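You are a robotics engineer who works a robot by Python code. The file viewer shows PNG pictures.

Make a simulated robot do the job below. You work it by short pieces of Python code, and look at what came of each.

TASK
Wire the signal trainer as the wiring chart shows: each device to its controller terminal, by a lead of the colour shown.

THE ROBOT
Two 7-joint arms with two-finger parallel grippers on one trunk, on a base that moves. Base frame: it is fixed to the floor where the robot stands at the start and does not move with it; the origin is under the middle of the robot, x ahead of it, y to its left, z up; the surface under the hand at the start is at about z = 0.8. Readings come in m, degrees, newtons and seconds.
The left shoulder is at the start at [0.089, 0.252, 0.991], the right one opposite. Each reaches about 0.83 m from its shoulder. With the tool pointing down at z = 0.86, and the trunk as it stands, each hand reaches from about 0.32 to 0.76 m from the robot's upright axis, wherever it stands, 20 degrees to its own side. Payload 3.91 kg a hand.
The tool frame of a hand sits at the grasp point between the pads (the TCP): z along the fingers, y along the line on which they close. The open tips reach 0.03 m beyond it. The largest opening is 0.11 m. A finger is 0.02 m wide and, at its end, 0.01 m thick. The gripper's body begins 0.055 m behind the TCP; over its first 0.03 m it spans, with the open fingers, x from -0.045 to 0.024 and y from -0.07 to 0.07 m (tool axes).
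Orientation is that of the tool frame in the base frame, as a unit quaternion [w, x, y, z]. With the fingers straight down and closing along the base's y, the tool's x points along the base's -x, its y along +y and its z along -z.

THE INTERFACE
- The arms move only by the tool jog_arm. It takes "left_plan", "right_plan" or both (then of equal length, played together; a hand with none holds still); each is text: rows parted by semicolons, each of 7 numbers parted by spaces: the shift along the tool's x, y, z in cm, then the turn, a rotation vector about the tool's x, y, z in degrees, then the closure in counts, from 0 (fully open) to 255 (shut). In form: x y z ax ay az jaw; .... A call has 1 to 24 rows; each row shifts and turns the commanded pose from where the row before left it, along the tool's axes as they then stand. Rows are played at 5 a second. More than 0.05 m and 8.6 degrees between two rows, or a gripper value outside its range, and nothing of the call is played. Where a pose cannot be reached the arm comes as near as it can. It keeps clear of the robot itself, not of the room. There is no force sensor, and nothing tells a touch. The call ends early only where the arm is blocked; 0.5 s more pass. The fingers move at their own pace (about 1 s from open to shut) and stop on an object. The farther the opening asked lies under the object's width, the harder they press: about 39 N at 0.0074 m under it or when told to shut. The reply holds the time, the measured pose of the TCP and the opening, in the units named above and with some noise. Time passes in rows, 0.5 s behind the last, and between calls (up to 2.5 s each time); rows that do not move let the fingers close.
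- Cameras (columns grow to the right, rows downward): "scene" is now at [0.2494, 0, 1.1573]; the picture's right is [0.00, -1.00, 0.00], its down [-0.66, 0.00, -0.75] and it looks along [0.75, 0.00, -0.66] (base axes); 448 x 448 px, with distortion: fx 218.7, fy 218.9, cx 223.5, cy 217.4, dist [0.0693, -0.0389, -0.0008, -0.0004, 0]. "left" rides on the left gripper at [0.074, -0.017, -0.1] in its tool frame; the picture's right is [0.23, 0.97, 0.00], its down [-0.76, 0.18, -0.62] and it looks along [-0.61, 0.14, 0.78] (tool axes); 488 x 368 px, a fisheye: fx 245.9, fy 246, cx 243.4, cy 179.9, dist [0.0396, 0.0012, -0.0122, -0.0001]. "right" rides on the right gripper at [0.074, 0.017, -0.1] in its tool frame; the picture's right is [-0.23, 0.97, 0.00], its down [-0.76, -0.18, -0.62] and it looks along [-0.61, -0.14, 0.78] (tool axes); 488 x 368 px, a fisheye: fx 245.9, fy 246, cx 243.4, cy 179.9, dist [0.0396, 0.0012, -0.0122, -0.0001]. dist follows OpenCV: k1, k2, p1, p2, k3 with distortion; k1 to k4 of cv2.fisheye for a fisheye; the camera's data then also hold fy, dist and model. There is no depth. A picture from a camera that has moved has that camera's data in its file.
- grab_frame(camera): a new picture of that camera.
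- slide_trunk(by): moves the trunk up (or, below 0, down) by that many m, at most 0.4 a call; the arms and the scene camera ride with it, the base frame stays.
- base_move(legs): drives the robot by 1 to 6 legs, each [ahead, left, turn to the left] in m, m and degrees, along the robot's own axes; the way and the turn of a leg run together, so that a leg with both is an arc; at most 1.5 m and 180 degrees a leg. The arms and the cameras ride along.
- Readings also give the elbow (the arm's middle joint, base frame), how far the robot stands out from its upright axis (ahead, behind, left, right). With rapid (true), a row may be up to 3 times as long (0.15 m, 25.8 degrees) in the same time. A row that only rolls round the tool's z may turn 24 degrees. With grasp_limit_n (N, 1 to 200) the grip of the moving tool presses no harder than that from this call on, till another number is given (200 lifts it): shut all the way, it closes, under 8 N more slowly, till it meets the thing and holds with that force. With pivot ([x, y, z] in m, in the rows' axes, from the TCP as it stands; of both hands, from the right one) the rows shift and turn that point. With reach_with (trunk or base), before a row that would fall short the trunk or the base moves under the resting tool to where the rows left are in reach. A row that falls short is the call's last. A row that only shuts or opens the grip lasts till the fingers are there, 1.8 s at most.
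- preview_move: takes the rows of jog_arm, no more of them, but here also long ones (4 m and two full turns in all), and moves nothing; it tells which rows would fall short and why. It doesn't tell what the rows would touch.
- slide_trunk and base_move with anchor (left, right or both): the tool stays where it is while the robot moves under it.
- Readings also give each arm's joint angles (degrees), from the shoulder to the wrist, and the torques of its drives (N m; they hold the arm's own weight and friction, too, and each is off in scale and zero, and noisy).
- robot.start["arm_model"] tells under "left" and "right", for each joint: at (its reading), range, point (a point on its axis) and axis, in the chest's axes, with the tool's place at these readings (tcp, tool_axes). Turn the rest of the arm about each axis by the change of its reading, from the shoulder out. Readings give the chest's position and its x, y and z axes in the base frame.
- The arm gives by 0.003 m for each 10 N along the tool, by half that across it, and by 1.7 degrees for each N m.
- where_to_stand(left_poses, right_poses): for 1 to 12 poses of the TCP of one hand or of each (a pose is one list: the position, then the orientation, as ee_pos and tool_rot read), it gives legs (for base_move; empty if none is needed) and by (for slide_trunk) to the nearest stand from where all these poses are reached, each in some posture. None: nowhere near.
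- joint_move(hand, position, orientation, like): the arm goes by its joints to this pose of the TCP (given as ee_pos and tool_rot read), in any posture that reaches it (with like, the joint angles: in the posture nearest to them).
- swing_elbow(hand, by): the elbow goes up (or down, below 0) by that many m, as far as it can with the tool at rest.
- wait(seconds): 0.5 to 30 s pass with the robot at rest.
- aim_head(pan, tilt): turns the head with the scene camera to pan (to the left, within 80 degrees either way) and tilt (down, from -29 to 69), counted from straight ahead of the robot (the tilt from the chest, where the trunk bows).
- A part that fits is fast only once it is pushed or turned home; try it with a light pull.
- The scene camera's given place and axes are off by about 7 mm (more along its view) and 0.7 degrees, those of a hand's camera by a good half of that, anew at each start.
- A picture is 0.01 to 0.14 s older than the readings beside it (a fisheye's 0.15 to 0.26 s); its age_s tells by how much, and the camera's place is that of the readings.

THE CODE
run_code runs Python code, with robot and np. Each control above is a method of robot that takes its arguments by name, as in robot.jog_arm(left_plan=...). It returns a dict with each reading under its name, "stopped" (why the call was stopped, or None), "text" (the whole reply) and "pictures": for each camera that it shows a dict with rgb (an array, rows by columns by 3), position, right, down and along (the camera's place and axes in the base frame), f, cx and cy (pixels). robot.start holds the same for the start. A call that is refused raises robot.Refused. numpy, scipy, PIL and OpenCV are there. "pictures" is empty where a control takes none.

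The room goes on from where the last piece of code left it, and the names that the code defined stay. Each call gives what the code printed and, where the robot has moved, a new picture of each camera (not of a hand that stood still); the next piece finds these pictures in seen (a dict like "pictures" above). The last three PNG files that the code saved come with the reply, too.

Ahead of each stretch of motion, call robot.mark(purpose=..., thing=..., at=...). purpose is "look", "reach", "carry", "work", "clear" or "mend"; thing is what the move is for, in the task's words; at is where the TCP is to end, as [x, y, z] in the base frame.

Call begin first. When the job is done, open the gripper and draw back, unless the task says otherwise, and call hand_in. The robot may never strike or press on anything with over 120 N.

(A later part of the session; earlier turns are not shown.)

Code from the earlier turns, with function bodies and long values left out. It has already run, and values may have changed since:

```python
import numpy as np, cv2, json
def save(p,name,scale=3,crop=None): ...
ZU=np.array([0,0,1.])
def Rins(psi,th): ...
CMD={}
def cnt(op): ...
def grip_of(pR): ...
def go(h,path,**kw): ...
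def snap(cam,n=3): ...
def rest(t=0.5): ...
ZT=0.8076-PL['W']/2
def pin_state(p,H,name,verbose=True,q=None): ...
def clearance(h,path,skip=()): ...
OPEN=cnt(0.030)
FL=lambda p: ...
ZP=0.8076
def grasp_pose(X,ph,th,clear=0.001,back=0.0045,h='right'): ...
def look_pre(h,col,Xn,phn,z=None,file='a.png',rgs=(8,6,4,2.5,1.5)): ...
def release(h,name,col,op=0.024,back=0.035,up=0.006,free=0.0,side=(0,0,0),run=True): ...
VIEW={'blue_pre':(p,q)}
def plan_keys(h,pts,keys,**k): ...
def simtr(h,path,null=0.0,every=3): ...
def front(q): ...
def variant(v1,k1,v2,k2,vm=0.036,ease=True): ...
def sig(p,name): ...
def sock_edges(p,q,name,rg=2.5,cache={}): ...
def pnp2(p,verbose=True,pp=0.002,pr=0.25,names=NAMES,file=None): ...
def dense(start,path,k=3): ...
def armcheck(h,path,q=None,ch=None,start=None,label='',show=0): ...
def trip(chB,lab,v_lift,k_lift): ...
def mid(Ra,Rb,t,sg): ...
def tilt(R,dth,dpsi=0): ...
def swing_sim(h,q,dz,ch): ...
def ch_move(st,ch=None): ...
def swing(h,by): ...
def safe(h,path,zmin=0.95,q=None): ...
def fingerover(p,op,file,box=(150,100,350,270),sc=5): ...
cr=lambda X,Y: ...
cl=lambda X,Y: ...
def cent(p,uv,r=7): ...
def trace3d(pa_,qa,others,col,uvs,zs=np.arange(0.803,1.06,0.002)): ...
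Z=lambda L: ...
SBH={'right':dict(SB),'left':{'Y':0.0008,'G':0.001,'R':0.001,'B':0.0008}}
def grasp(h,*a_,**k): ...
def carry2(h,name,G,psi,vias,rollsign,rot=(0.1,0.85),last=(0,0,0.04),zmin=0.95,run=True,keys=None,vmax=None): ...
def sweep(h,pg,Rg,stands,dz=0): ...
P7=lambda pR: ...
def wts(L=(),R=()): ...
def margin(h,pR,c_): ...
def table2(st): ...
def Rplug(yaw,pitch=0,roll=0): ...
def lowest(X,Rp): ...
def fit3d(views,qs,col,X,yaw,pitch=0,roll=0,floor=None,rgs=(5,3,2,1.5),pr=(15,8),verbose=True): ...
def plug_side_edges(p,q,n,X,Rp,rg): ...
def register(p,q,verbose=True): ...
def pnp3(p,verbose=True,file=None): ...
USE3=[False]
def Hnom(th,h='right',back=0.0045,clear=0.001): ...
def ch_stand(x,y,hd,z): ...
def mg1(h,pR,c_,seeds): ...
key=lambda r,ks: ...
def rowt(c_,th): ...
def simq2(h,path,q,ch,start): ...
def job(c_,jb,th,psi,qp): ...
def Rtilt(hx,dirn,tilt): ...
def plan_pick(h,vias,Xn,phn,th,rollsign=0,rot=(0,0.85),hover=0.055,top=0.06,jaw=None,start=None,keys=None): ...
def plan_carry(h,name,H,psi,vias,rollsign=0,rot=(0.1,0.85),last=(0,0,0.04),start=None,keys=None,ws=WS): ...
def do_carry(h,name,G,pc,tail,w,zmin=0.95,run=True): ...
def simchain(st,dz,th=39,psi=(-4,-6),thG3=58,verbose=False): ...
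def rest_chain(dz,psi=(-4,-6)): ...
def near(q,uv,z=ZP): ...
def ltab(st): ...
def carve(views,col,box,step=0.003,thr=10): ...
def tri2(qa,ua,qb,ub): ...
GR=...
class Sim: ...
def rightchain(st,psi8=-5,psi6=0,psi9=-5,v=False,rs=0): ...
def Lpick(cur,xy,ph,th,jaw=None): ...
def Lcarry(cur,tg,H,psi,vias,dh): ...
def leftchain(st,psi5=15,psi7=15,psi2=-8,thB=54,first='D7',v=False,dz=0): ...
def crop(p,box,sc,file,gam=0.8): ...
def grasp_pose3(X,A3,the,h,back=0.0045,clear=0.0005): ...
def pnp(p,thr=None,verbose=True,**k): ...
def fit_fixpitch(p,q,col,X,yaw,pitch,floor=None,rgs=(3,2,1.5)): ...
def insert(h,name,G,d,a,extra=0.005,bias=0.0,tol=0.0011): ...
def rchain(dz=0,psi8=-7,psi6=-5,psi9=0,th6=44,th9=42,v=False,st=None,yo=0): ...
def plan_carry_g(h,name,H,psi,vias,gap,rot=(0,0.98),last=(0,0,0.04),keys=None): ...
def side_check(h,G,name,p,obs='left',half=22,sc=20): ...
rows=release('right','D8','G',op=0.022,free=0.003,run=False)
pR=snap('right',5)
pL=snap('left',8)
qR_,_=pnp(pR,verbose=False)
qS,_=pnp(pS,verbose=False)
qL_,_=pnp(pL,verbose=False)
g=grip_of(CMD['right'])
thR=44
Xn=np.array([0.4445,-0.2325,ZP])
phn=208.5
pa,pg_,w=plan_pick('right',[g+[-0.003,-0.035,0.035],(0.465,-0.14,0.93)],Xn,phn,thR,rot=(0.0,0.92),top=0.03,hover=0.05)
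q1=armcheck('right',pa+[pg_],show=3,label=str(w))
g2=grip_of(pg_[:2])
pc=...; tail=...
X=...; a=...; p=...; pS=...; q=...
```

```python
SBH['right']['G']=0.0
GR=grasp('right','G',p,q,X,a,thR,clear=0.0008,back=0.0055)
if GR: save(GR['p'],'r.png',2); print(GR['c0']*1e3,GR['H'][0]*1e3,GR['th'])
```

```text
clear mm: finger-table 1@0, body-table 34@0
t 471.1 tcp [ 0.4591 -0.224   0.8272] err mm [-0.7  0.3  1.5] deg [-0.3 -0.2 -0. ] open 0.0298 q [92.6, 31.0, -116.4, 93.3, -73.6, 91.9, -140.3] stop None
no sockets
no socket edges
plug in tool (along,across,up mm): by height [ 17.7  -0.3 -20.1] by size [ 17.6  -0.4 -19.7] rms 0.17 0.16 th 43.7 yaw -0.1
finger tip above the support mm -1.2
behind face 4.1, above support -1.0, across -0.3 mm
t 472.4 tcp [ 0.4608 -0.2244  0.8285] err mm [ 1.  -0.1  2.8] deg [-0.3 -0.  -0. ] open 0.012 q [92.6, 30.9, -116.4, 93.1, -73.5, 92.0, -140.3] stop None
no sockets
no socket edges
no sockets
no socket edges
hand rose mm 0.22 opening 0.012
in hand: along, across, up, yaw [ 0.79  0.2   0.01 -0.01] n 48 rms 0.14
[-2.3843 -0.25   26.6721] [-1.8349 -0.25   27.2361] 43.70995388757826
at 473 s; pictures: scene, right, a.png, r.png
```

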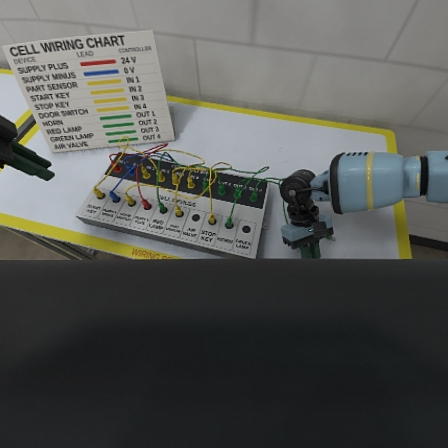

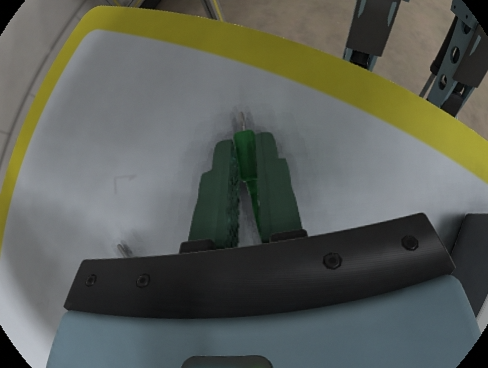

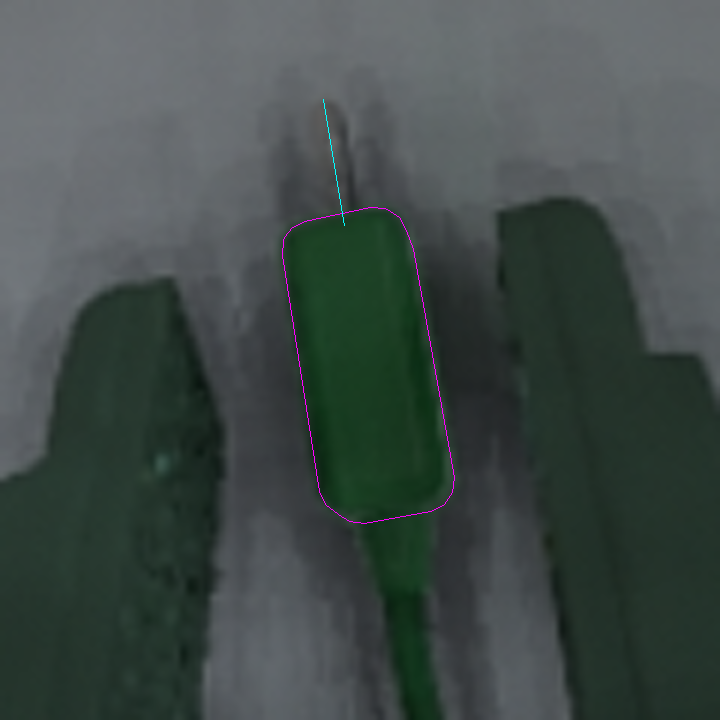

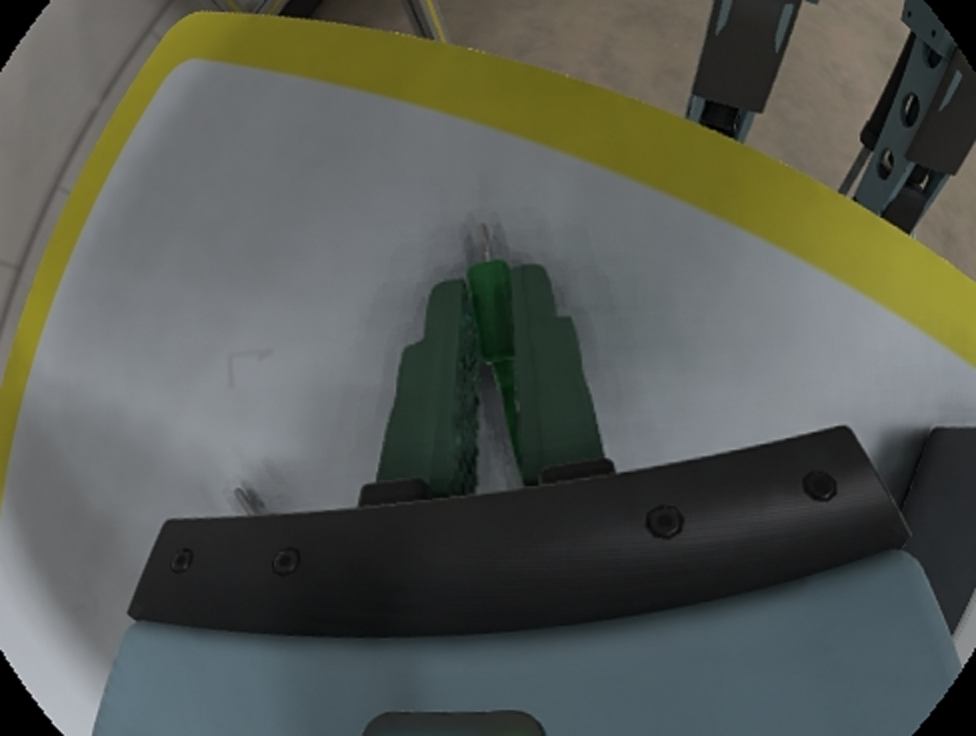

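```python
g=grip_of(CMD['right'])
pc,tail,w=plan_carry('right','D9',GR['H'],0,[g+[0.005,0.005,0.05],(0.485,-0.135,0.92)],rot=(0.1,0.92),last=(-0.004,0,0.03))
d,a,p=do_carry('right','D9',GR,pc,tail,w)
if d is not None: po,qo,Xw,Rw=side_check('right',GR,'D9',p)
```

```text
clear mm: finger-box 5@15, finger-plug 14@15, finger-table 16@0
check: elbow z 1.134 margin 12.6 end [ 102    7 -122  131 -145  102  -40] every row is in reach
rows 15 w 8.2
t 476.4 tcp [ 0.4909 -0.0519  0.9083] err mm [0.9 0.7 1.6] deg [ 0.2 -0.2  0.2] open 0.0118 q [103.2, 8.7, -123.1, 127.3, -146.2, 97.7, -43.2] stop None
in hand: along, across, up, yaw [ 0.71  0.23  0.01 -0.  ] n 39 rms 0.24
slip since grasp mm -0.08
pnp2 right {'D4': 18, 'D5': 38, 'D6': 48, 'D7': 35, 'D8': 37, 'D9': 48, 'C6': 31, 'C7': 16, 'C8': 37} shift [ 1.3 -0.5 -0.2] turn [ 0.03 -0.13  0.07] bias [0.07 0.   0.   0.   0.07] med px 0.1
D9 tip offset mm: ahead 1.5 left 0.7 up 10.9  lean deg: ahead 0.3 left 0.1
pnp2 left {'D0': 34, 'D1': 37, 'D2': 35, 'D3': 39, 'D4': 40, 'D5': 37, 'D6': 48, 'D7': 37, 'D8': 39, 'D9': 45, 'C0': 38, 'C1': 37, 'C2': 39, 'C3': 36, 'C6': 32, 'C7': 48} shift [ 1.4 -1.7 -0.9] turn [-0.04 -0.05 -0.06] bias [-0.02  0.16  0.28  0.08 -0.27] med px 0.12
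[-0.8, -0.1, 0.4, 0.4, 0.3, 0.2, 0.5, 0.7, 0.6]
at 477 s; pictures: scene, right, a.png, l.png, b.png
```

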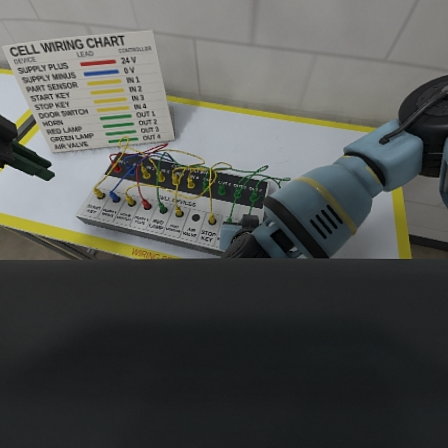

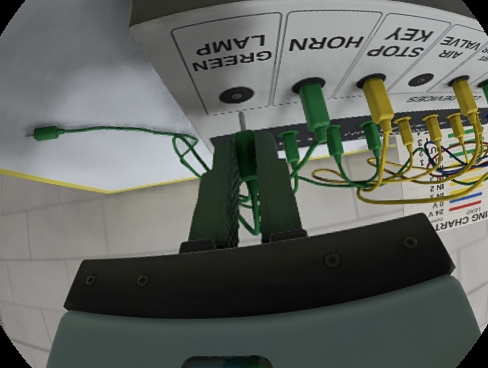

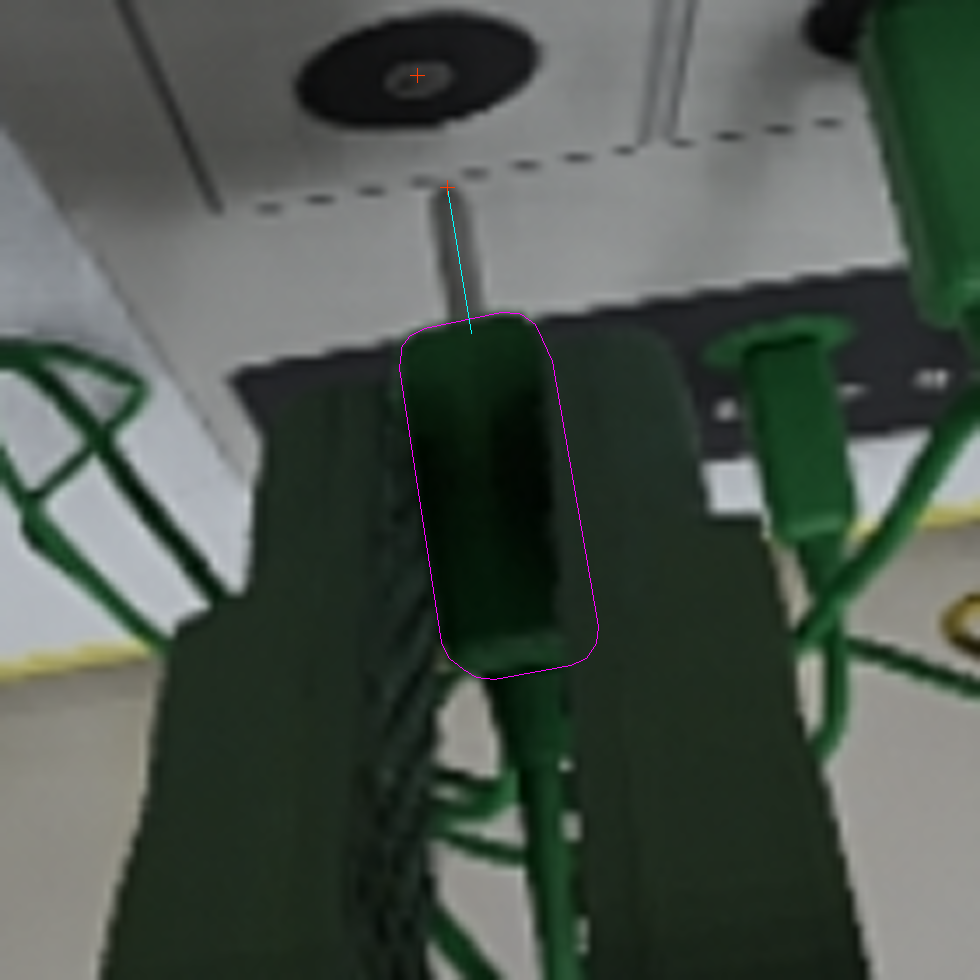

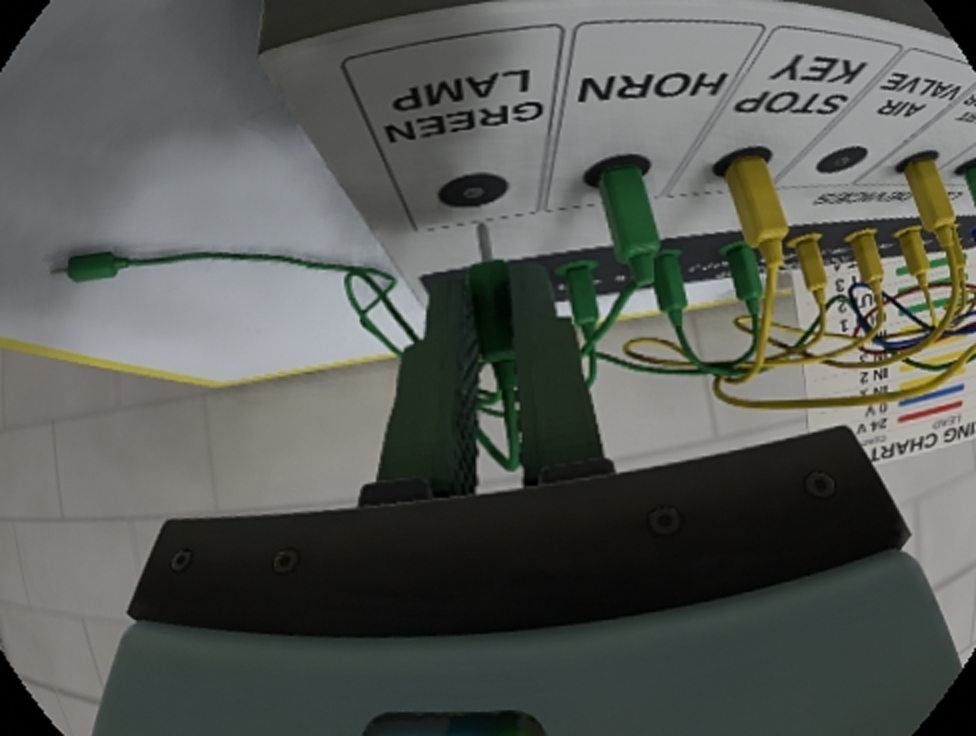

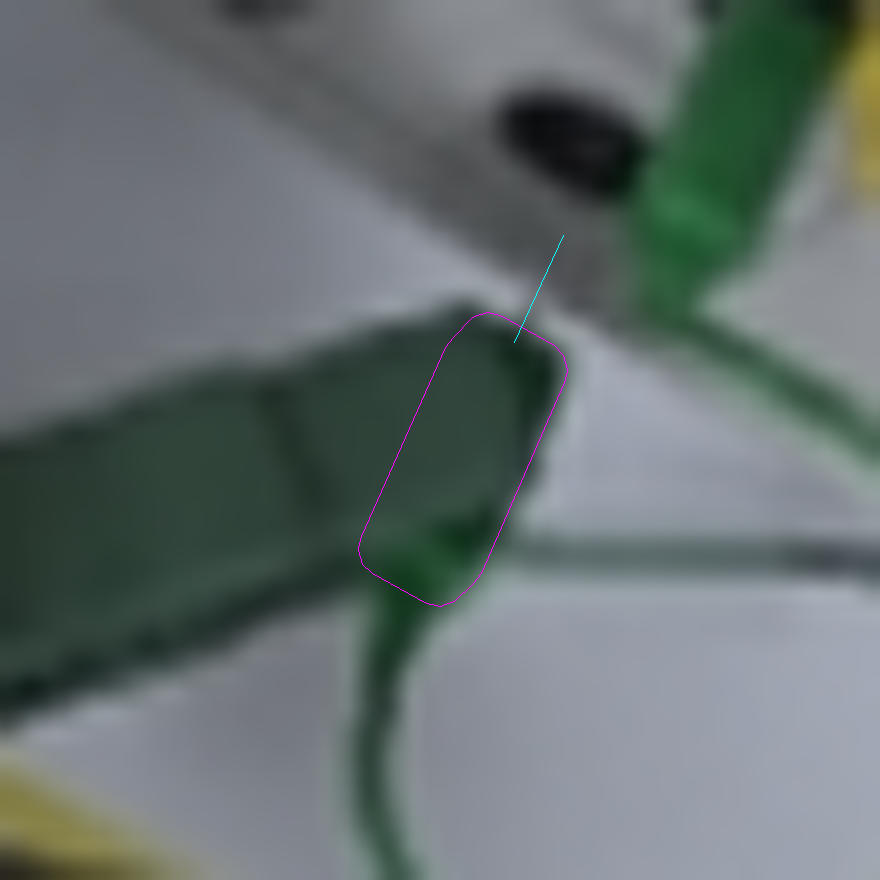

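```python
ok,d,a,T0,p=insert('right','D9',GR,d,a,bias=-0.0001); print(ok); save(p,'l.png',2)
```

```text
t 477.7 tcp [ 0.4878 -0.052   0.9003] err mm [-1.2  1.   1.4] deg [ 0.4 -0.2  0.1] open 0.0118 q [102.2, 8.3, -124.0, 126.8, -147.2, 97.7, -42.6] stop None
pnp2 right {'D4': 15, 'D5': 38, 'D6': 48, 'D7': 37, 'D8': 37, 'D9': 46, 'C7': 16, 'C8': 37} shift [ 0.5 -0.1 -1.5] turn [ 0.02 -0.12  0.07] bias [0.07 0.   0.   0.   0.16] med px 0.09
D9 tip offset mm: ahead -1.1 left 0.3 up 2.5  lean deg: ahead 0.2 left 0.1
t 479.1 tcp [ 0.4893 -0.0523  0.8924] err mm [-0.4  0.9  2.5] deg [-0.1 -0.3  0.2] open 0.0118 q [101.6, 8.0, -124.7, 125.7, -147.7, 97.2, -42.7] stop None
pnp2 right {'D5': 39, 'D6': 48, 'D7': 37, 'D8': 37, 'D9': 46, 'C8': 37} shift [ 0.5  1.2 -0.4] turn [-0.02 -0.11  0.07] bias [0.07 0.   0.   0.   0.15] med px 0.09
D9 tip offset mm: ahead -0.0 left 0.2 up -4.5  lean deg: ahead 0.1 left -0.3
force [ 0.6 -0.   3.5]
t 480.3 tcp [ 0.4883 -0.0532  0.8821] err mm [-1.4  0.   6.5] deg [-0.2 -0.9  0.1] open 0.0118 q [100.4, 7.4, -125.9, 124.4, -149.1, 97.2, -42.2] stop None
force [-0.7 -1.4 14.4]
pnp2 right {'D5': 39, 'D6': 48, 'D7': 38, 'D8': 37, 'D9': 31} shift [1.7 1.6 0.2] turn [ 0.02 -0.17  0.05] bias [0.06 0.   0.   0.   0.  ] med px 0.09
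D9 tip offset mm: ahead 0.2 left 0.2 up -13.8  lean deg: ahead 0.8 left -0.3
True
at 481 s; pictures: scene, right, a.png, l.png
```

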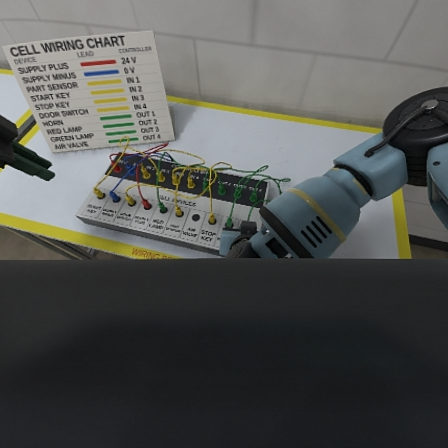

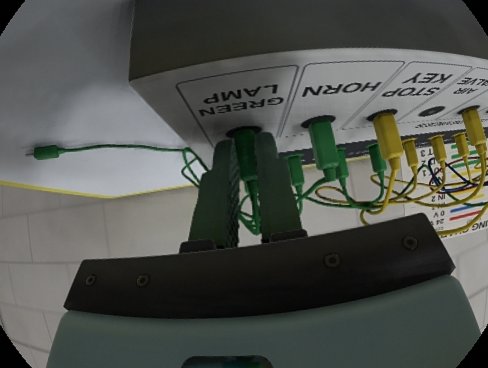

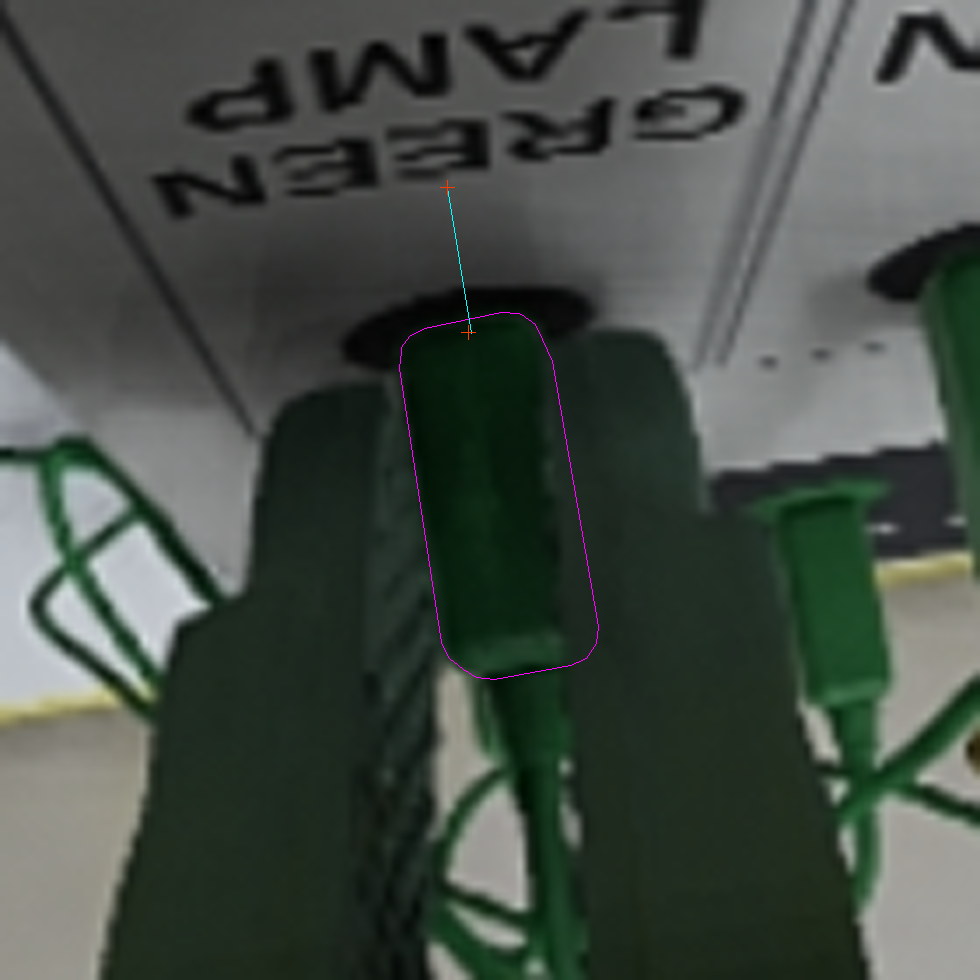

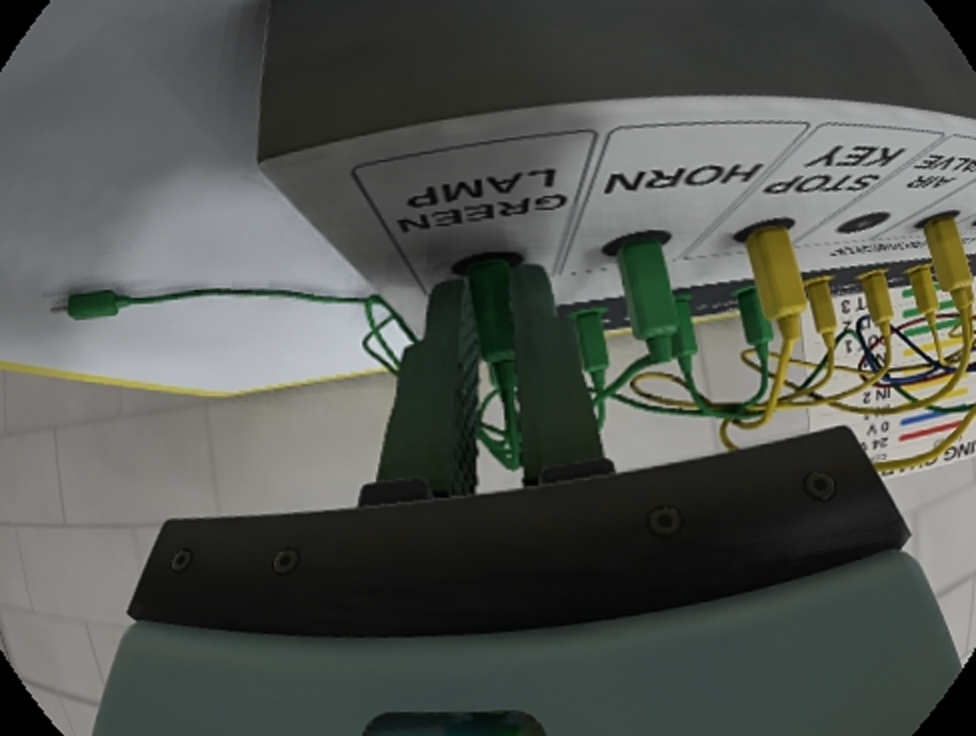

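```python
rows=release('right','D9','G',op=0.022,free=0.002,run=False); clearance('right',rows[1:],skip=('D9',))
if safe('right',rows): release('right','D9','G',op=0.022,free=0.002)
rest(); pR=snap('right',5); qR_,_=pnp(pR,verbose=False); save(pR,'r.png',2)
X2a,A2a=fit3d([pR,VIEW['y_scene'][0]],[qR_,VIEW['y_scene'][1]],'G',np.array([0.5426,-0.2737,ZP]),242,0,floor=ZT,pr=(4,4))
X2a,A2a=fit3d([pR],[qR_],'G',np.array([0.5426,-0.2737,ZP]),242,0,floor=ZT,pr=(2,2))
g=grip_of(CMD['right'])
for th_ in (44,48,52):
  for yo in (0,6):
    pa,pg_,w=plan_pick('right',[g+[-0.002,-0.04,0.03],(0.51,-0.2,0.92)],X2a,242-yo,th_,rot=(0.0,0.92),top=0.03,hover=0.05)
    q1=armcheck('right',pa+[pg_],label='%d %d'%(th_,yo)); g2=grip_of(pg_[:2])
    for ps in (-3,):
        pc,tail,w2=plan_carry('right','D6',Hnom(th_),ps,[g2+[-0.004,0.005,0.06],(0.495,-0.09,0.965),(0.492,0.06,0.95)],start=pg_[:2],rot=(0.1,0.9),last=(-0.015,0,0.022)); armcheck('right',pc+tail,q=q1,start=pg_[:2],label='     ')
clearance('right',pc+[(tail[0][0]+ZU*0.005,tail[0][1],cnt(0.022))])
```

```text
preview 4 rows: every row is in reach
clear mm: finger-box 1@0, finger-plug 15@0
check: elbow z 1.16 margin 13.0 end [ 102    7 -123  130 -145  102  -41] every row is in reach
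preview 4 rows: every row is in reach
t 482.4 tcp [ 0.4649 -0.0525  0.9127] err mm [-0.7  0.7  2.2] deg [ 0.1 -0.1  0.1] open 0.0216 q [102.0, 6.7, -122.3, 130.3, -144.9, 102.2, -40.5] stop None
fit3d [ 0.5428 -0.2751  0.8072] yaw,pitch,roll [242.1   1.1  -0.9] sd [0.3 0.4 0.2 2.2 1.1 2.6] n [71, 35] rms 0.14 lowest 0.8007 bias [0.13 0.25]
fit3d [ 0.5418 -0.274   0.8078] yaw,pitch,roll [243.7   1.6  -0.7] sd [1.  1.3 0.6 3.2 1.3 1.9] n [71] rms 0.13 lowest 0.8012 bias [0.16]
44 0 right rows 16 err 0.0 max q2 29.0 min elbow z 1.16 margins [54 30 20 12 21 13  0] end [ 100   22 -127   84  -86   96 -172]
      right rows 20 err 0.0 max q2 27.0 min elbow z 1.17 margins [50  6 20 26 33 16  1] end [ 109  -17 -121  102 -127   91  -41]
44 6 right rows 16 err 0.0 max q2 30.0 min elbow z 1.15 margins [55 30 22 12 21 13  2] end [  98   23 -125   81  -83   96 -170]
      right rows 19 err 0.0 max q2 28.0 min elbow z 1.16 margins [51  5 21 26 34 15  3] end [ 109  -18 -121  102 -127   91  -41]
48 0 right rows 16 err 0.0 max q2 31.0 min elbow z 1.17 margins [53 30 20 11 21 13  1] end [ 101   24 -127   87  -86   92 -171]
      right rows 20 err 0.0 max q2 29.0 min elbow z 1.18 margins [50  3 20 23 31 19  2] end [ 108  -20 -123  101 -129   94  -38]
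48 6 right rows 16 err 0.0 max q2 32.0 min elbow z 1.16 margins [54 30 22 11 21 13  3] end [ 100   25 -125   85  -84   93 -169]
      right rows 19 err 0.0 max q2 30.0 min elbow z 1.17 margins [50  3 20 24 32 18  4] end [ 108  -20 -123  101 -129   93  -38]
52 0 right rows 16 err 0.0 max q2 33.0 min elbow z 1.18 margins [53 30 20 11 21 13  2] end [ 103   26 -127   91  -87   88 -170]
      right rows 20 err 0.0 max q2 30.0 min elbow z 1.18 margins [49  1 18 21 30 16  2] end [ 107  -22 -125  101 -131   96  -36]
52 6 right rows 15 err 0.0 max q2 34.0 min elbow z 1.17 margins [53 30 22 11 21 14  4] end [ 102   27 -125   88  -85   89 -168]
      right rows 19 err 0.0 max q2 32.0 min elbow z 1.18 margins [49  1 17 21 30 17  5] end [ 108  -22 -125  101 -131   96  -36]
clear mm: finger-box 5@17, finger-plug 12@17, finger-table 21@0, body-box 44@17
at 483 s; pictures: scene, right, r.png
```

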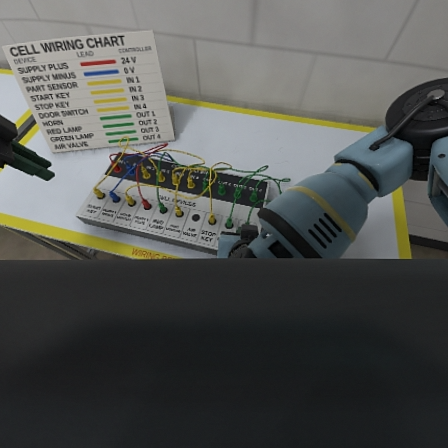

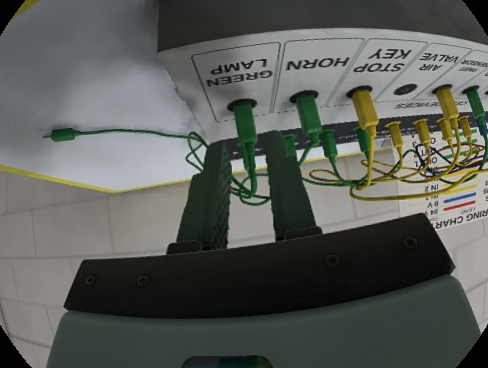

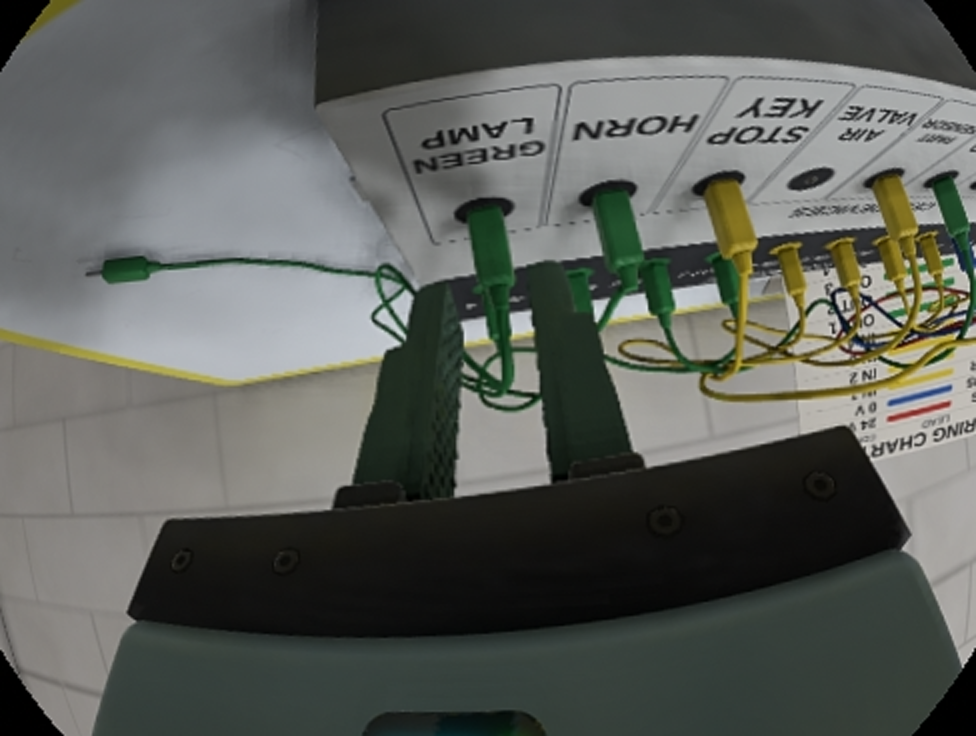

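```python
thR=47; Xn=np.array([0.5426,-0.2745,ZP]); phn=242
pa,pg_,w=plan_pick('right',[g+[-0.002,-0.04,0.03],(0.51,-0.2,0.92)],Xn,phn,thR,rot=(0.0,0.92),top=0.03,hover=0.05); clearance('right',pa+[pg_])
if safe('right',pa+[pg_]):
    robot.mark(purpose='reach',thing='free plug of the green lead in OUT 4',at=FL(pg_[0])); go('right',pa,**({'rapid':True} if w>8.3 else {})); rest()
    p,q,X,a=look_pre('right','G',Xn,phn); save(p,'r.png',2); pS=snap('scene',5); crop(pS,(180,140,360,262),7,'b.png')
```

```text
clear mm: finger-table 1@15, finger-plug 16@0, body-table 39@15, finger-box 39@0
check: elbow z 1.167 margin 0.8 end [ 101   23 -127   86  -86   93 -171] every row is in reach
t 486.3 tcp [ 0.5535 -0.2593  0.8833] err mm [ 3.  -0.1  2.9] deg [0.1 0.1 0.1] open 0.03 q [106.9, 26.7, -124.8, 93.0, -83.8, 97.4, -169.9] stop None
no sockets
no socket edges
plug [ 0.5427 -0.2754  0.8076] 240.8 rms 0.17 n 109 | free z [ 0.5426 -0.2759  0.8054] 0.12
at 487 s; pictures: scene, right, a.png, r.png, b.png
```

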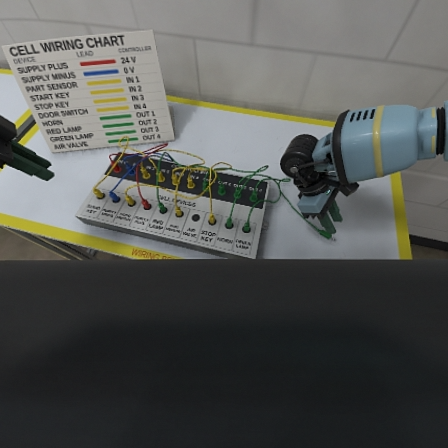

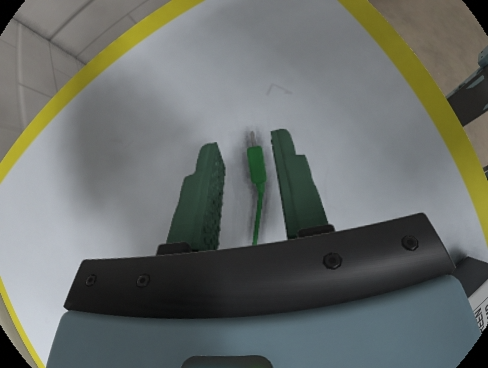

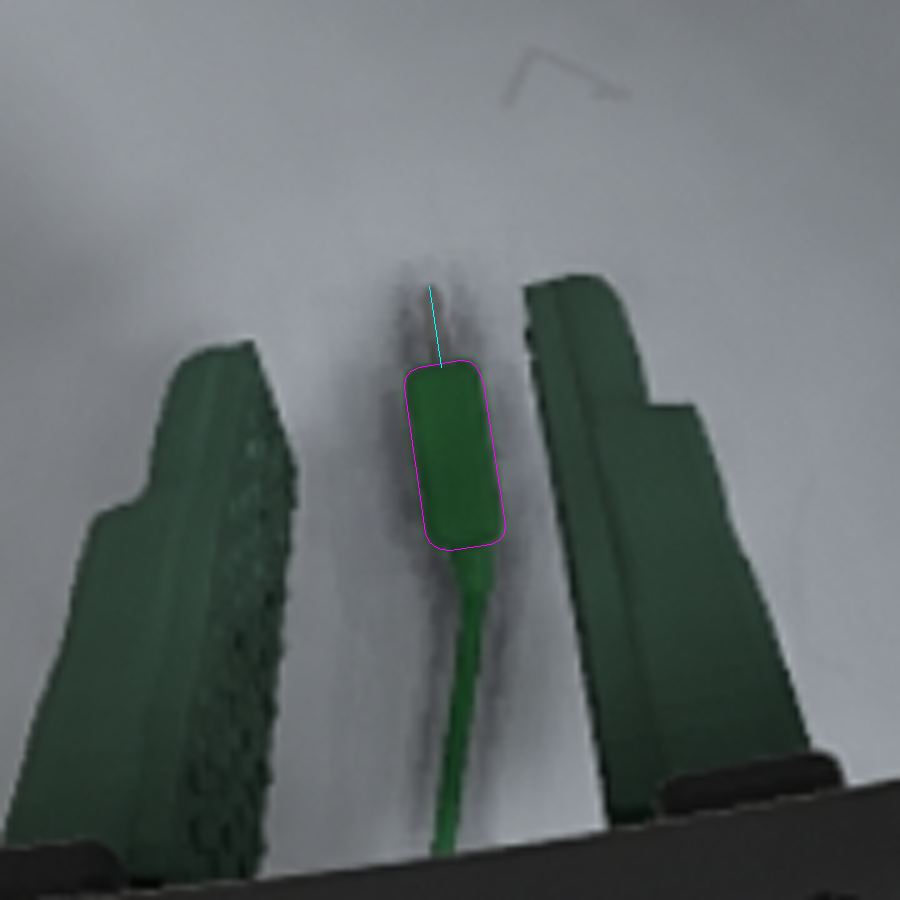

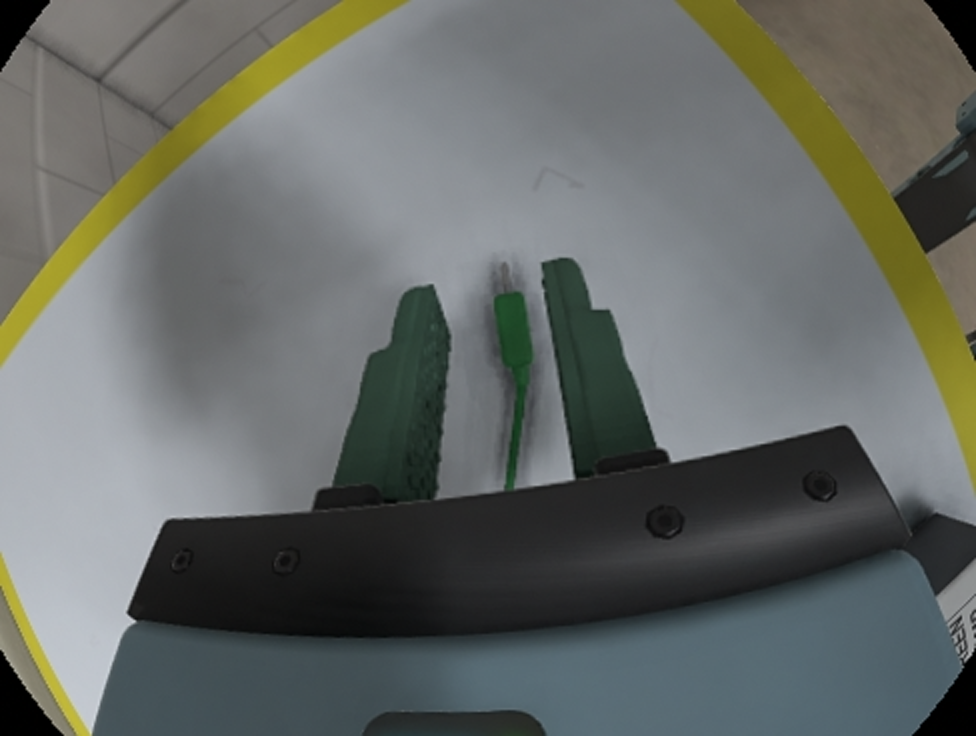

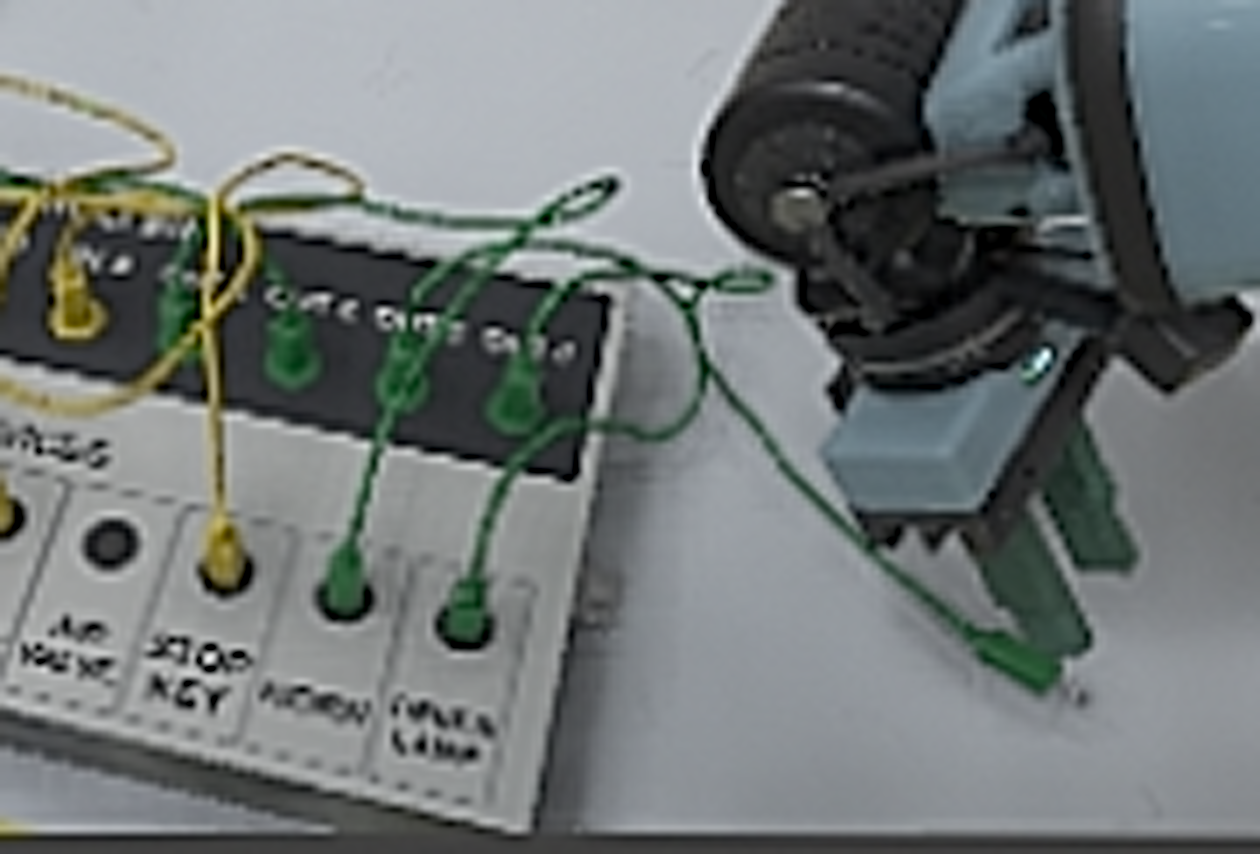

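```python
pg=grasp_pose(X,a,thR)
if safe('right',[(pg[0]+ZU*0.022,pg[1],OPEN),(*pg,OPEN)]):
    GR=grasp('right','G',p,q,X,a,thR,clear=0.0018,back=0.006)
    if GR: save(GR['p'],'r.png',2); print(GR['c0']*1e3,GR['H'][0]*1e3,GR['th'])
```

```text
check: elbow z 1.165 margin 1.5 end [ 101   24 -126   86  -86   93 -170] every row is in reach
clear mm: finger-table 2@0, body-table 39@0
t 488.0 tcp [ 0.5516 -0.2594  0.8291] err mm [ 0.4 -0.4  0.7] deg [ 0.  -0.  -0.1] open 0.03 q [100.7, 23.4, -126.9, 85.4, -85.4, 92.9, -170.8] stop None
no sockets
no socket edges
plug in tool (along,across,up mm): by height [ 18.9   1.3 -21.3] by size [ 19.8   1.7 -24.5] rms 0.35 0.15 th 47.0 yaw -0.2
finger tip above the support mm 2.7
behind face 6.6, above support 1.1, across 1.5 mm
t 489.0 tcp [ 0.5506 -0.2579  0.829 ] err mm [-0.6  1.1  0.6] deg [ 0.1 -0.   0. ] open 0.0119 q [100.7, 23.3, -126.9, 85.5, -85.4, 92.8, -170.7] stop None
no sockets
no socket edges
no sockets
no socket edges
hand rose mm -0.02 opening 0.0119
in hand: along, across, up, yaw [0.28 0.31 0.   0.01] n 54 rms 0.15
[-1.4336 -0.25   29.8971] [-1.2267 -0.25   30.0898] 46.99845111431341
at 490 s; pictures: scene, right, a.png, r.png
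```

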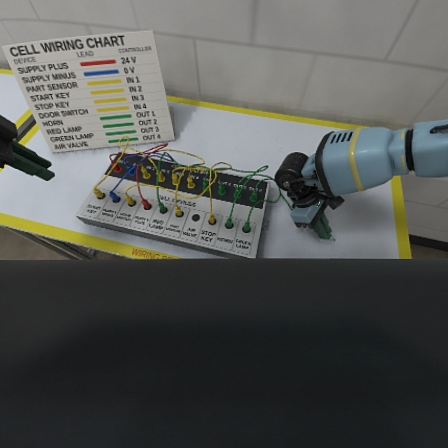

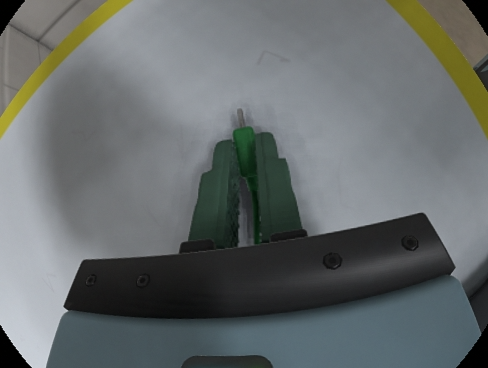

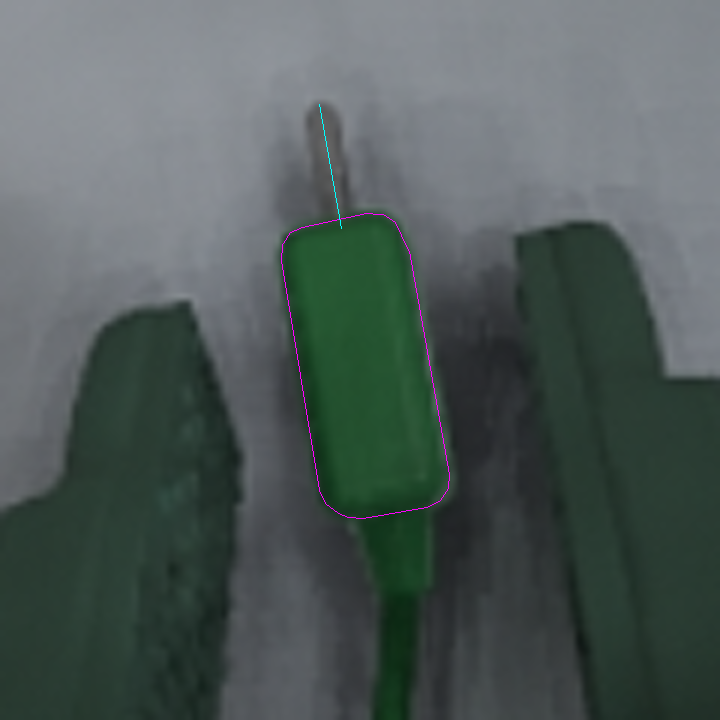

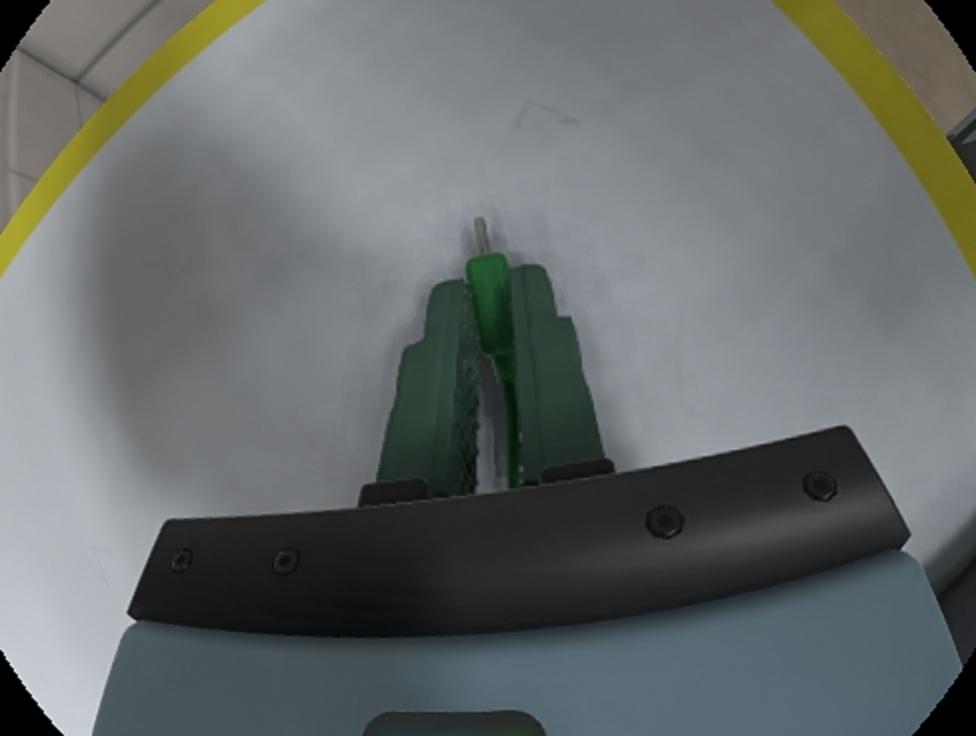

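```python
g=grip_of(CMD['right']); psi6=-2
pc,tail,w=plan_carry_g('right','D6',GR['H'],psi6,[g+[-0.003,0.006,0.06],(0.525,-0.13,0.98),(0.507,0.04,0.98)],0.011,rot=(0.0,0.9),last=(-0.017,0,0.028),keys=[(0.1,CMD['right'][1],0),(0.55,Rins(12,18),0)])
armcheck('right',pc+tail,show=3)
d,a,p=do_carry('right','D6',GR,pc,tail,w)
if d is not None: po,qo,Xw,Rw=side_check('right',GR,'D6',p)
```

```text
2 [ 0.54 -0.27  0.88] [ 111.   29. -124.  100.  -84.   94. -160.] [ 0.51 -0.39  1.22]
    5 [ 0.53 -0.22  0.94] [ 119.   34. -118.  115.  -86.   88. -136.] [ 0.5  -0.42  1.26]
    8 [ 0.53 -0.15  0.98] [ 122.   33. -112.  123.  -92.   81. -110.] [ 0.5  -0.41  1.28]
    11 [ 0.52 -0.08  0.98] [ 120.   29. -109.  130. -108.   75.  -81.] [ 0.51 -0.39  1.28]
    14 [0.51 0.03 0.98] [ 118.    1. -109.  120. -118.   89.  -54.] [ 0.52 -0.23  1.27]
    17 [0.51 0.09 0.91] [ 109.  -16. -120.  102. -130.   93.  -42.] [ 0.49 -0.14  1.21]
    20 [0.5  0.09 0.9 ] [ 108.  -18. -121.  103. -130.   94.  -41.] [ 0.48 -0.13  1.2 ]
 right rows 21 err 0.0 max q2 34.0 min elbow z 1.17 margins [48  5 20 14 30 18  1] end [ 108  -18 -121  103 -130   94  -41]
clear mm: finger-box 7@19, finger-plug 11@19, finger-table 18@0
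check: elbow z 1.171 margin 1.4 end [ 108  -18 -121  103 -130   94  -41] every row is in reach
rows 19 w 8.2
t 493.8 tcp [0.5035 0.0884 0.9124] err mm [-1.5  0.3  2.5] deg [ 0.2 -0.2 -0. ] open 0.0117 q [105.8, -14.9, -120.4, 100.3, -133.3, 92.6, -44.2] stop None
in hand: along, across, up, yaw [ 0.7   0.24  0.02 -0.01] n 53 rms 0.62
slip since grasp mm 0.42
no sockets
pnp2 right {'D1': 15, 'D2': 39, 'D3': 37, 'D4': 37, 'D5': 37, 'D6': 48, 'D7': 36, 'D8': 36, 'D9': 37, 'C3': 20, 'C4': 22, 'C5': 36, 'C6': 28, 'C7': 36, 'C8': 26} shift [ 1.1  1.1 -0.7] turn [ 0.05 -0.17 -0.07] bias [ 0.12  0.   -0.    0.11  0.23] med px 0.1
D6 tip offset mm: ahead -1.6 left 0.9 up 13.7  lean deg: ahead 0.1 left 0.1
no sockets
pnp2 left {'D0': 34, 'D1': 37, 'D2': 35, 'D3': 39, 'D4': 39, 'D5': 38, 'D6': 48, 'D7': 26, 'C0': 37, 'C1': 36, 'C2': 39, 'C3': 36, 'C6': 27, 'C7': 48} shift [ 1.7  0.4 -0.3] turn [-0.22 -0.02 -0.09] bias [ 0.04  0.15  0.28  0.07 -0.31] med px 0.12
[-0.8, -0.9, -0.5, -0.1, -0.4, -0.5, -0.8, -0.7, -0.4, -0.5]
at 495 s; pictures: scene, right, a.png, l.png, b.png
```

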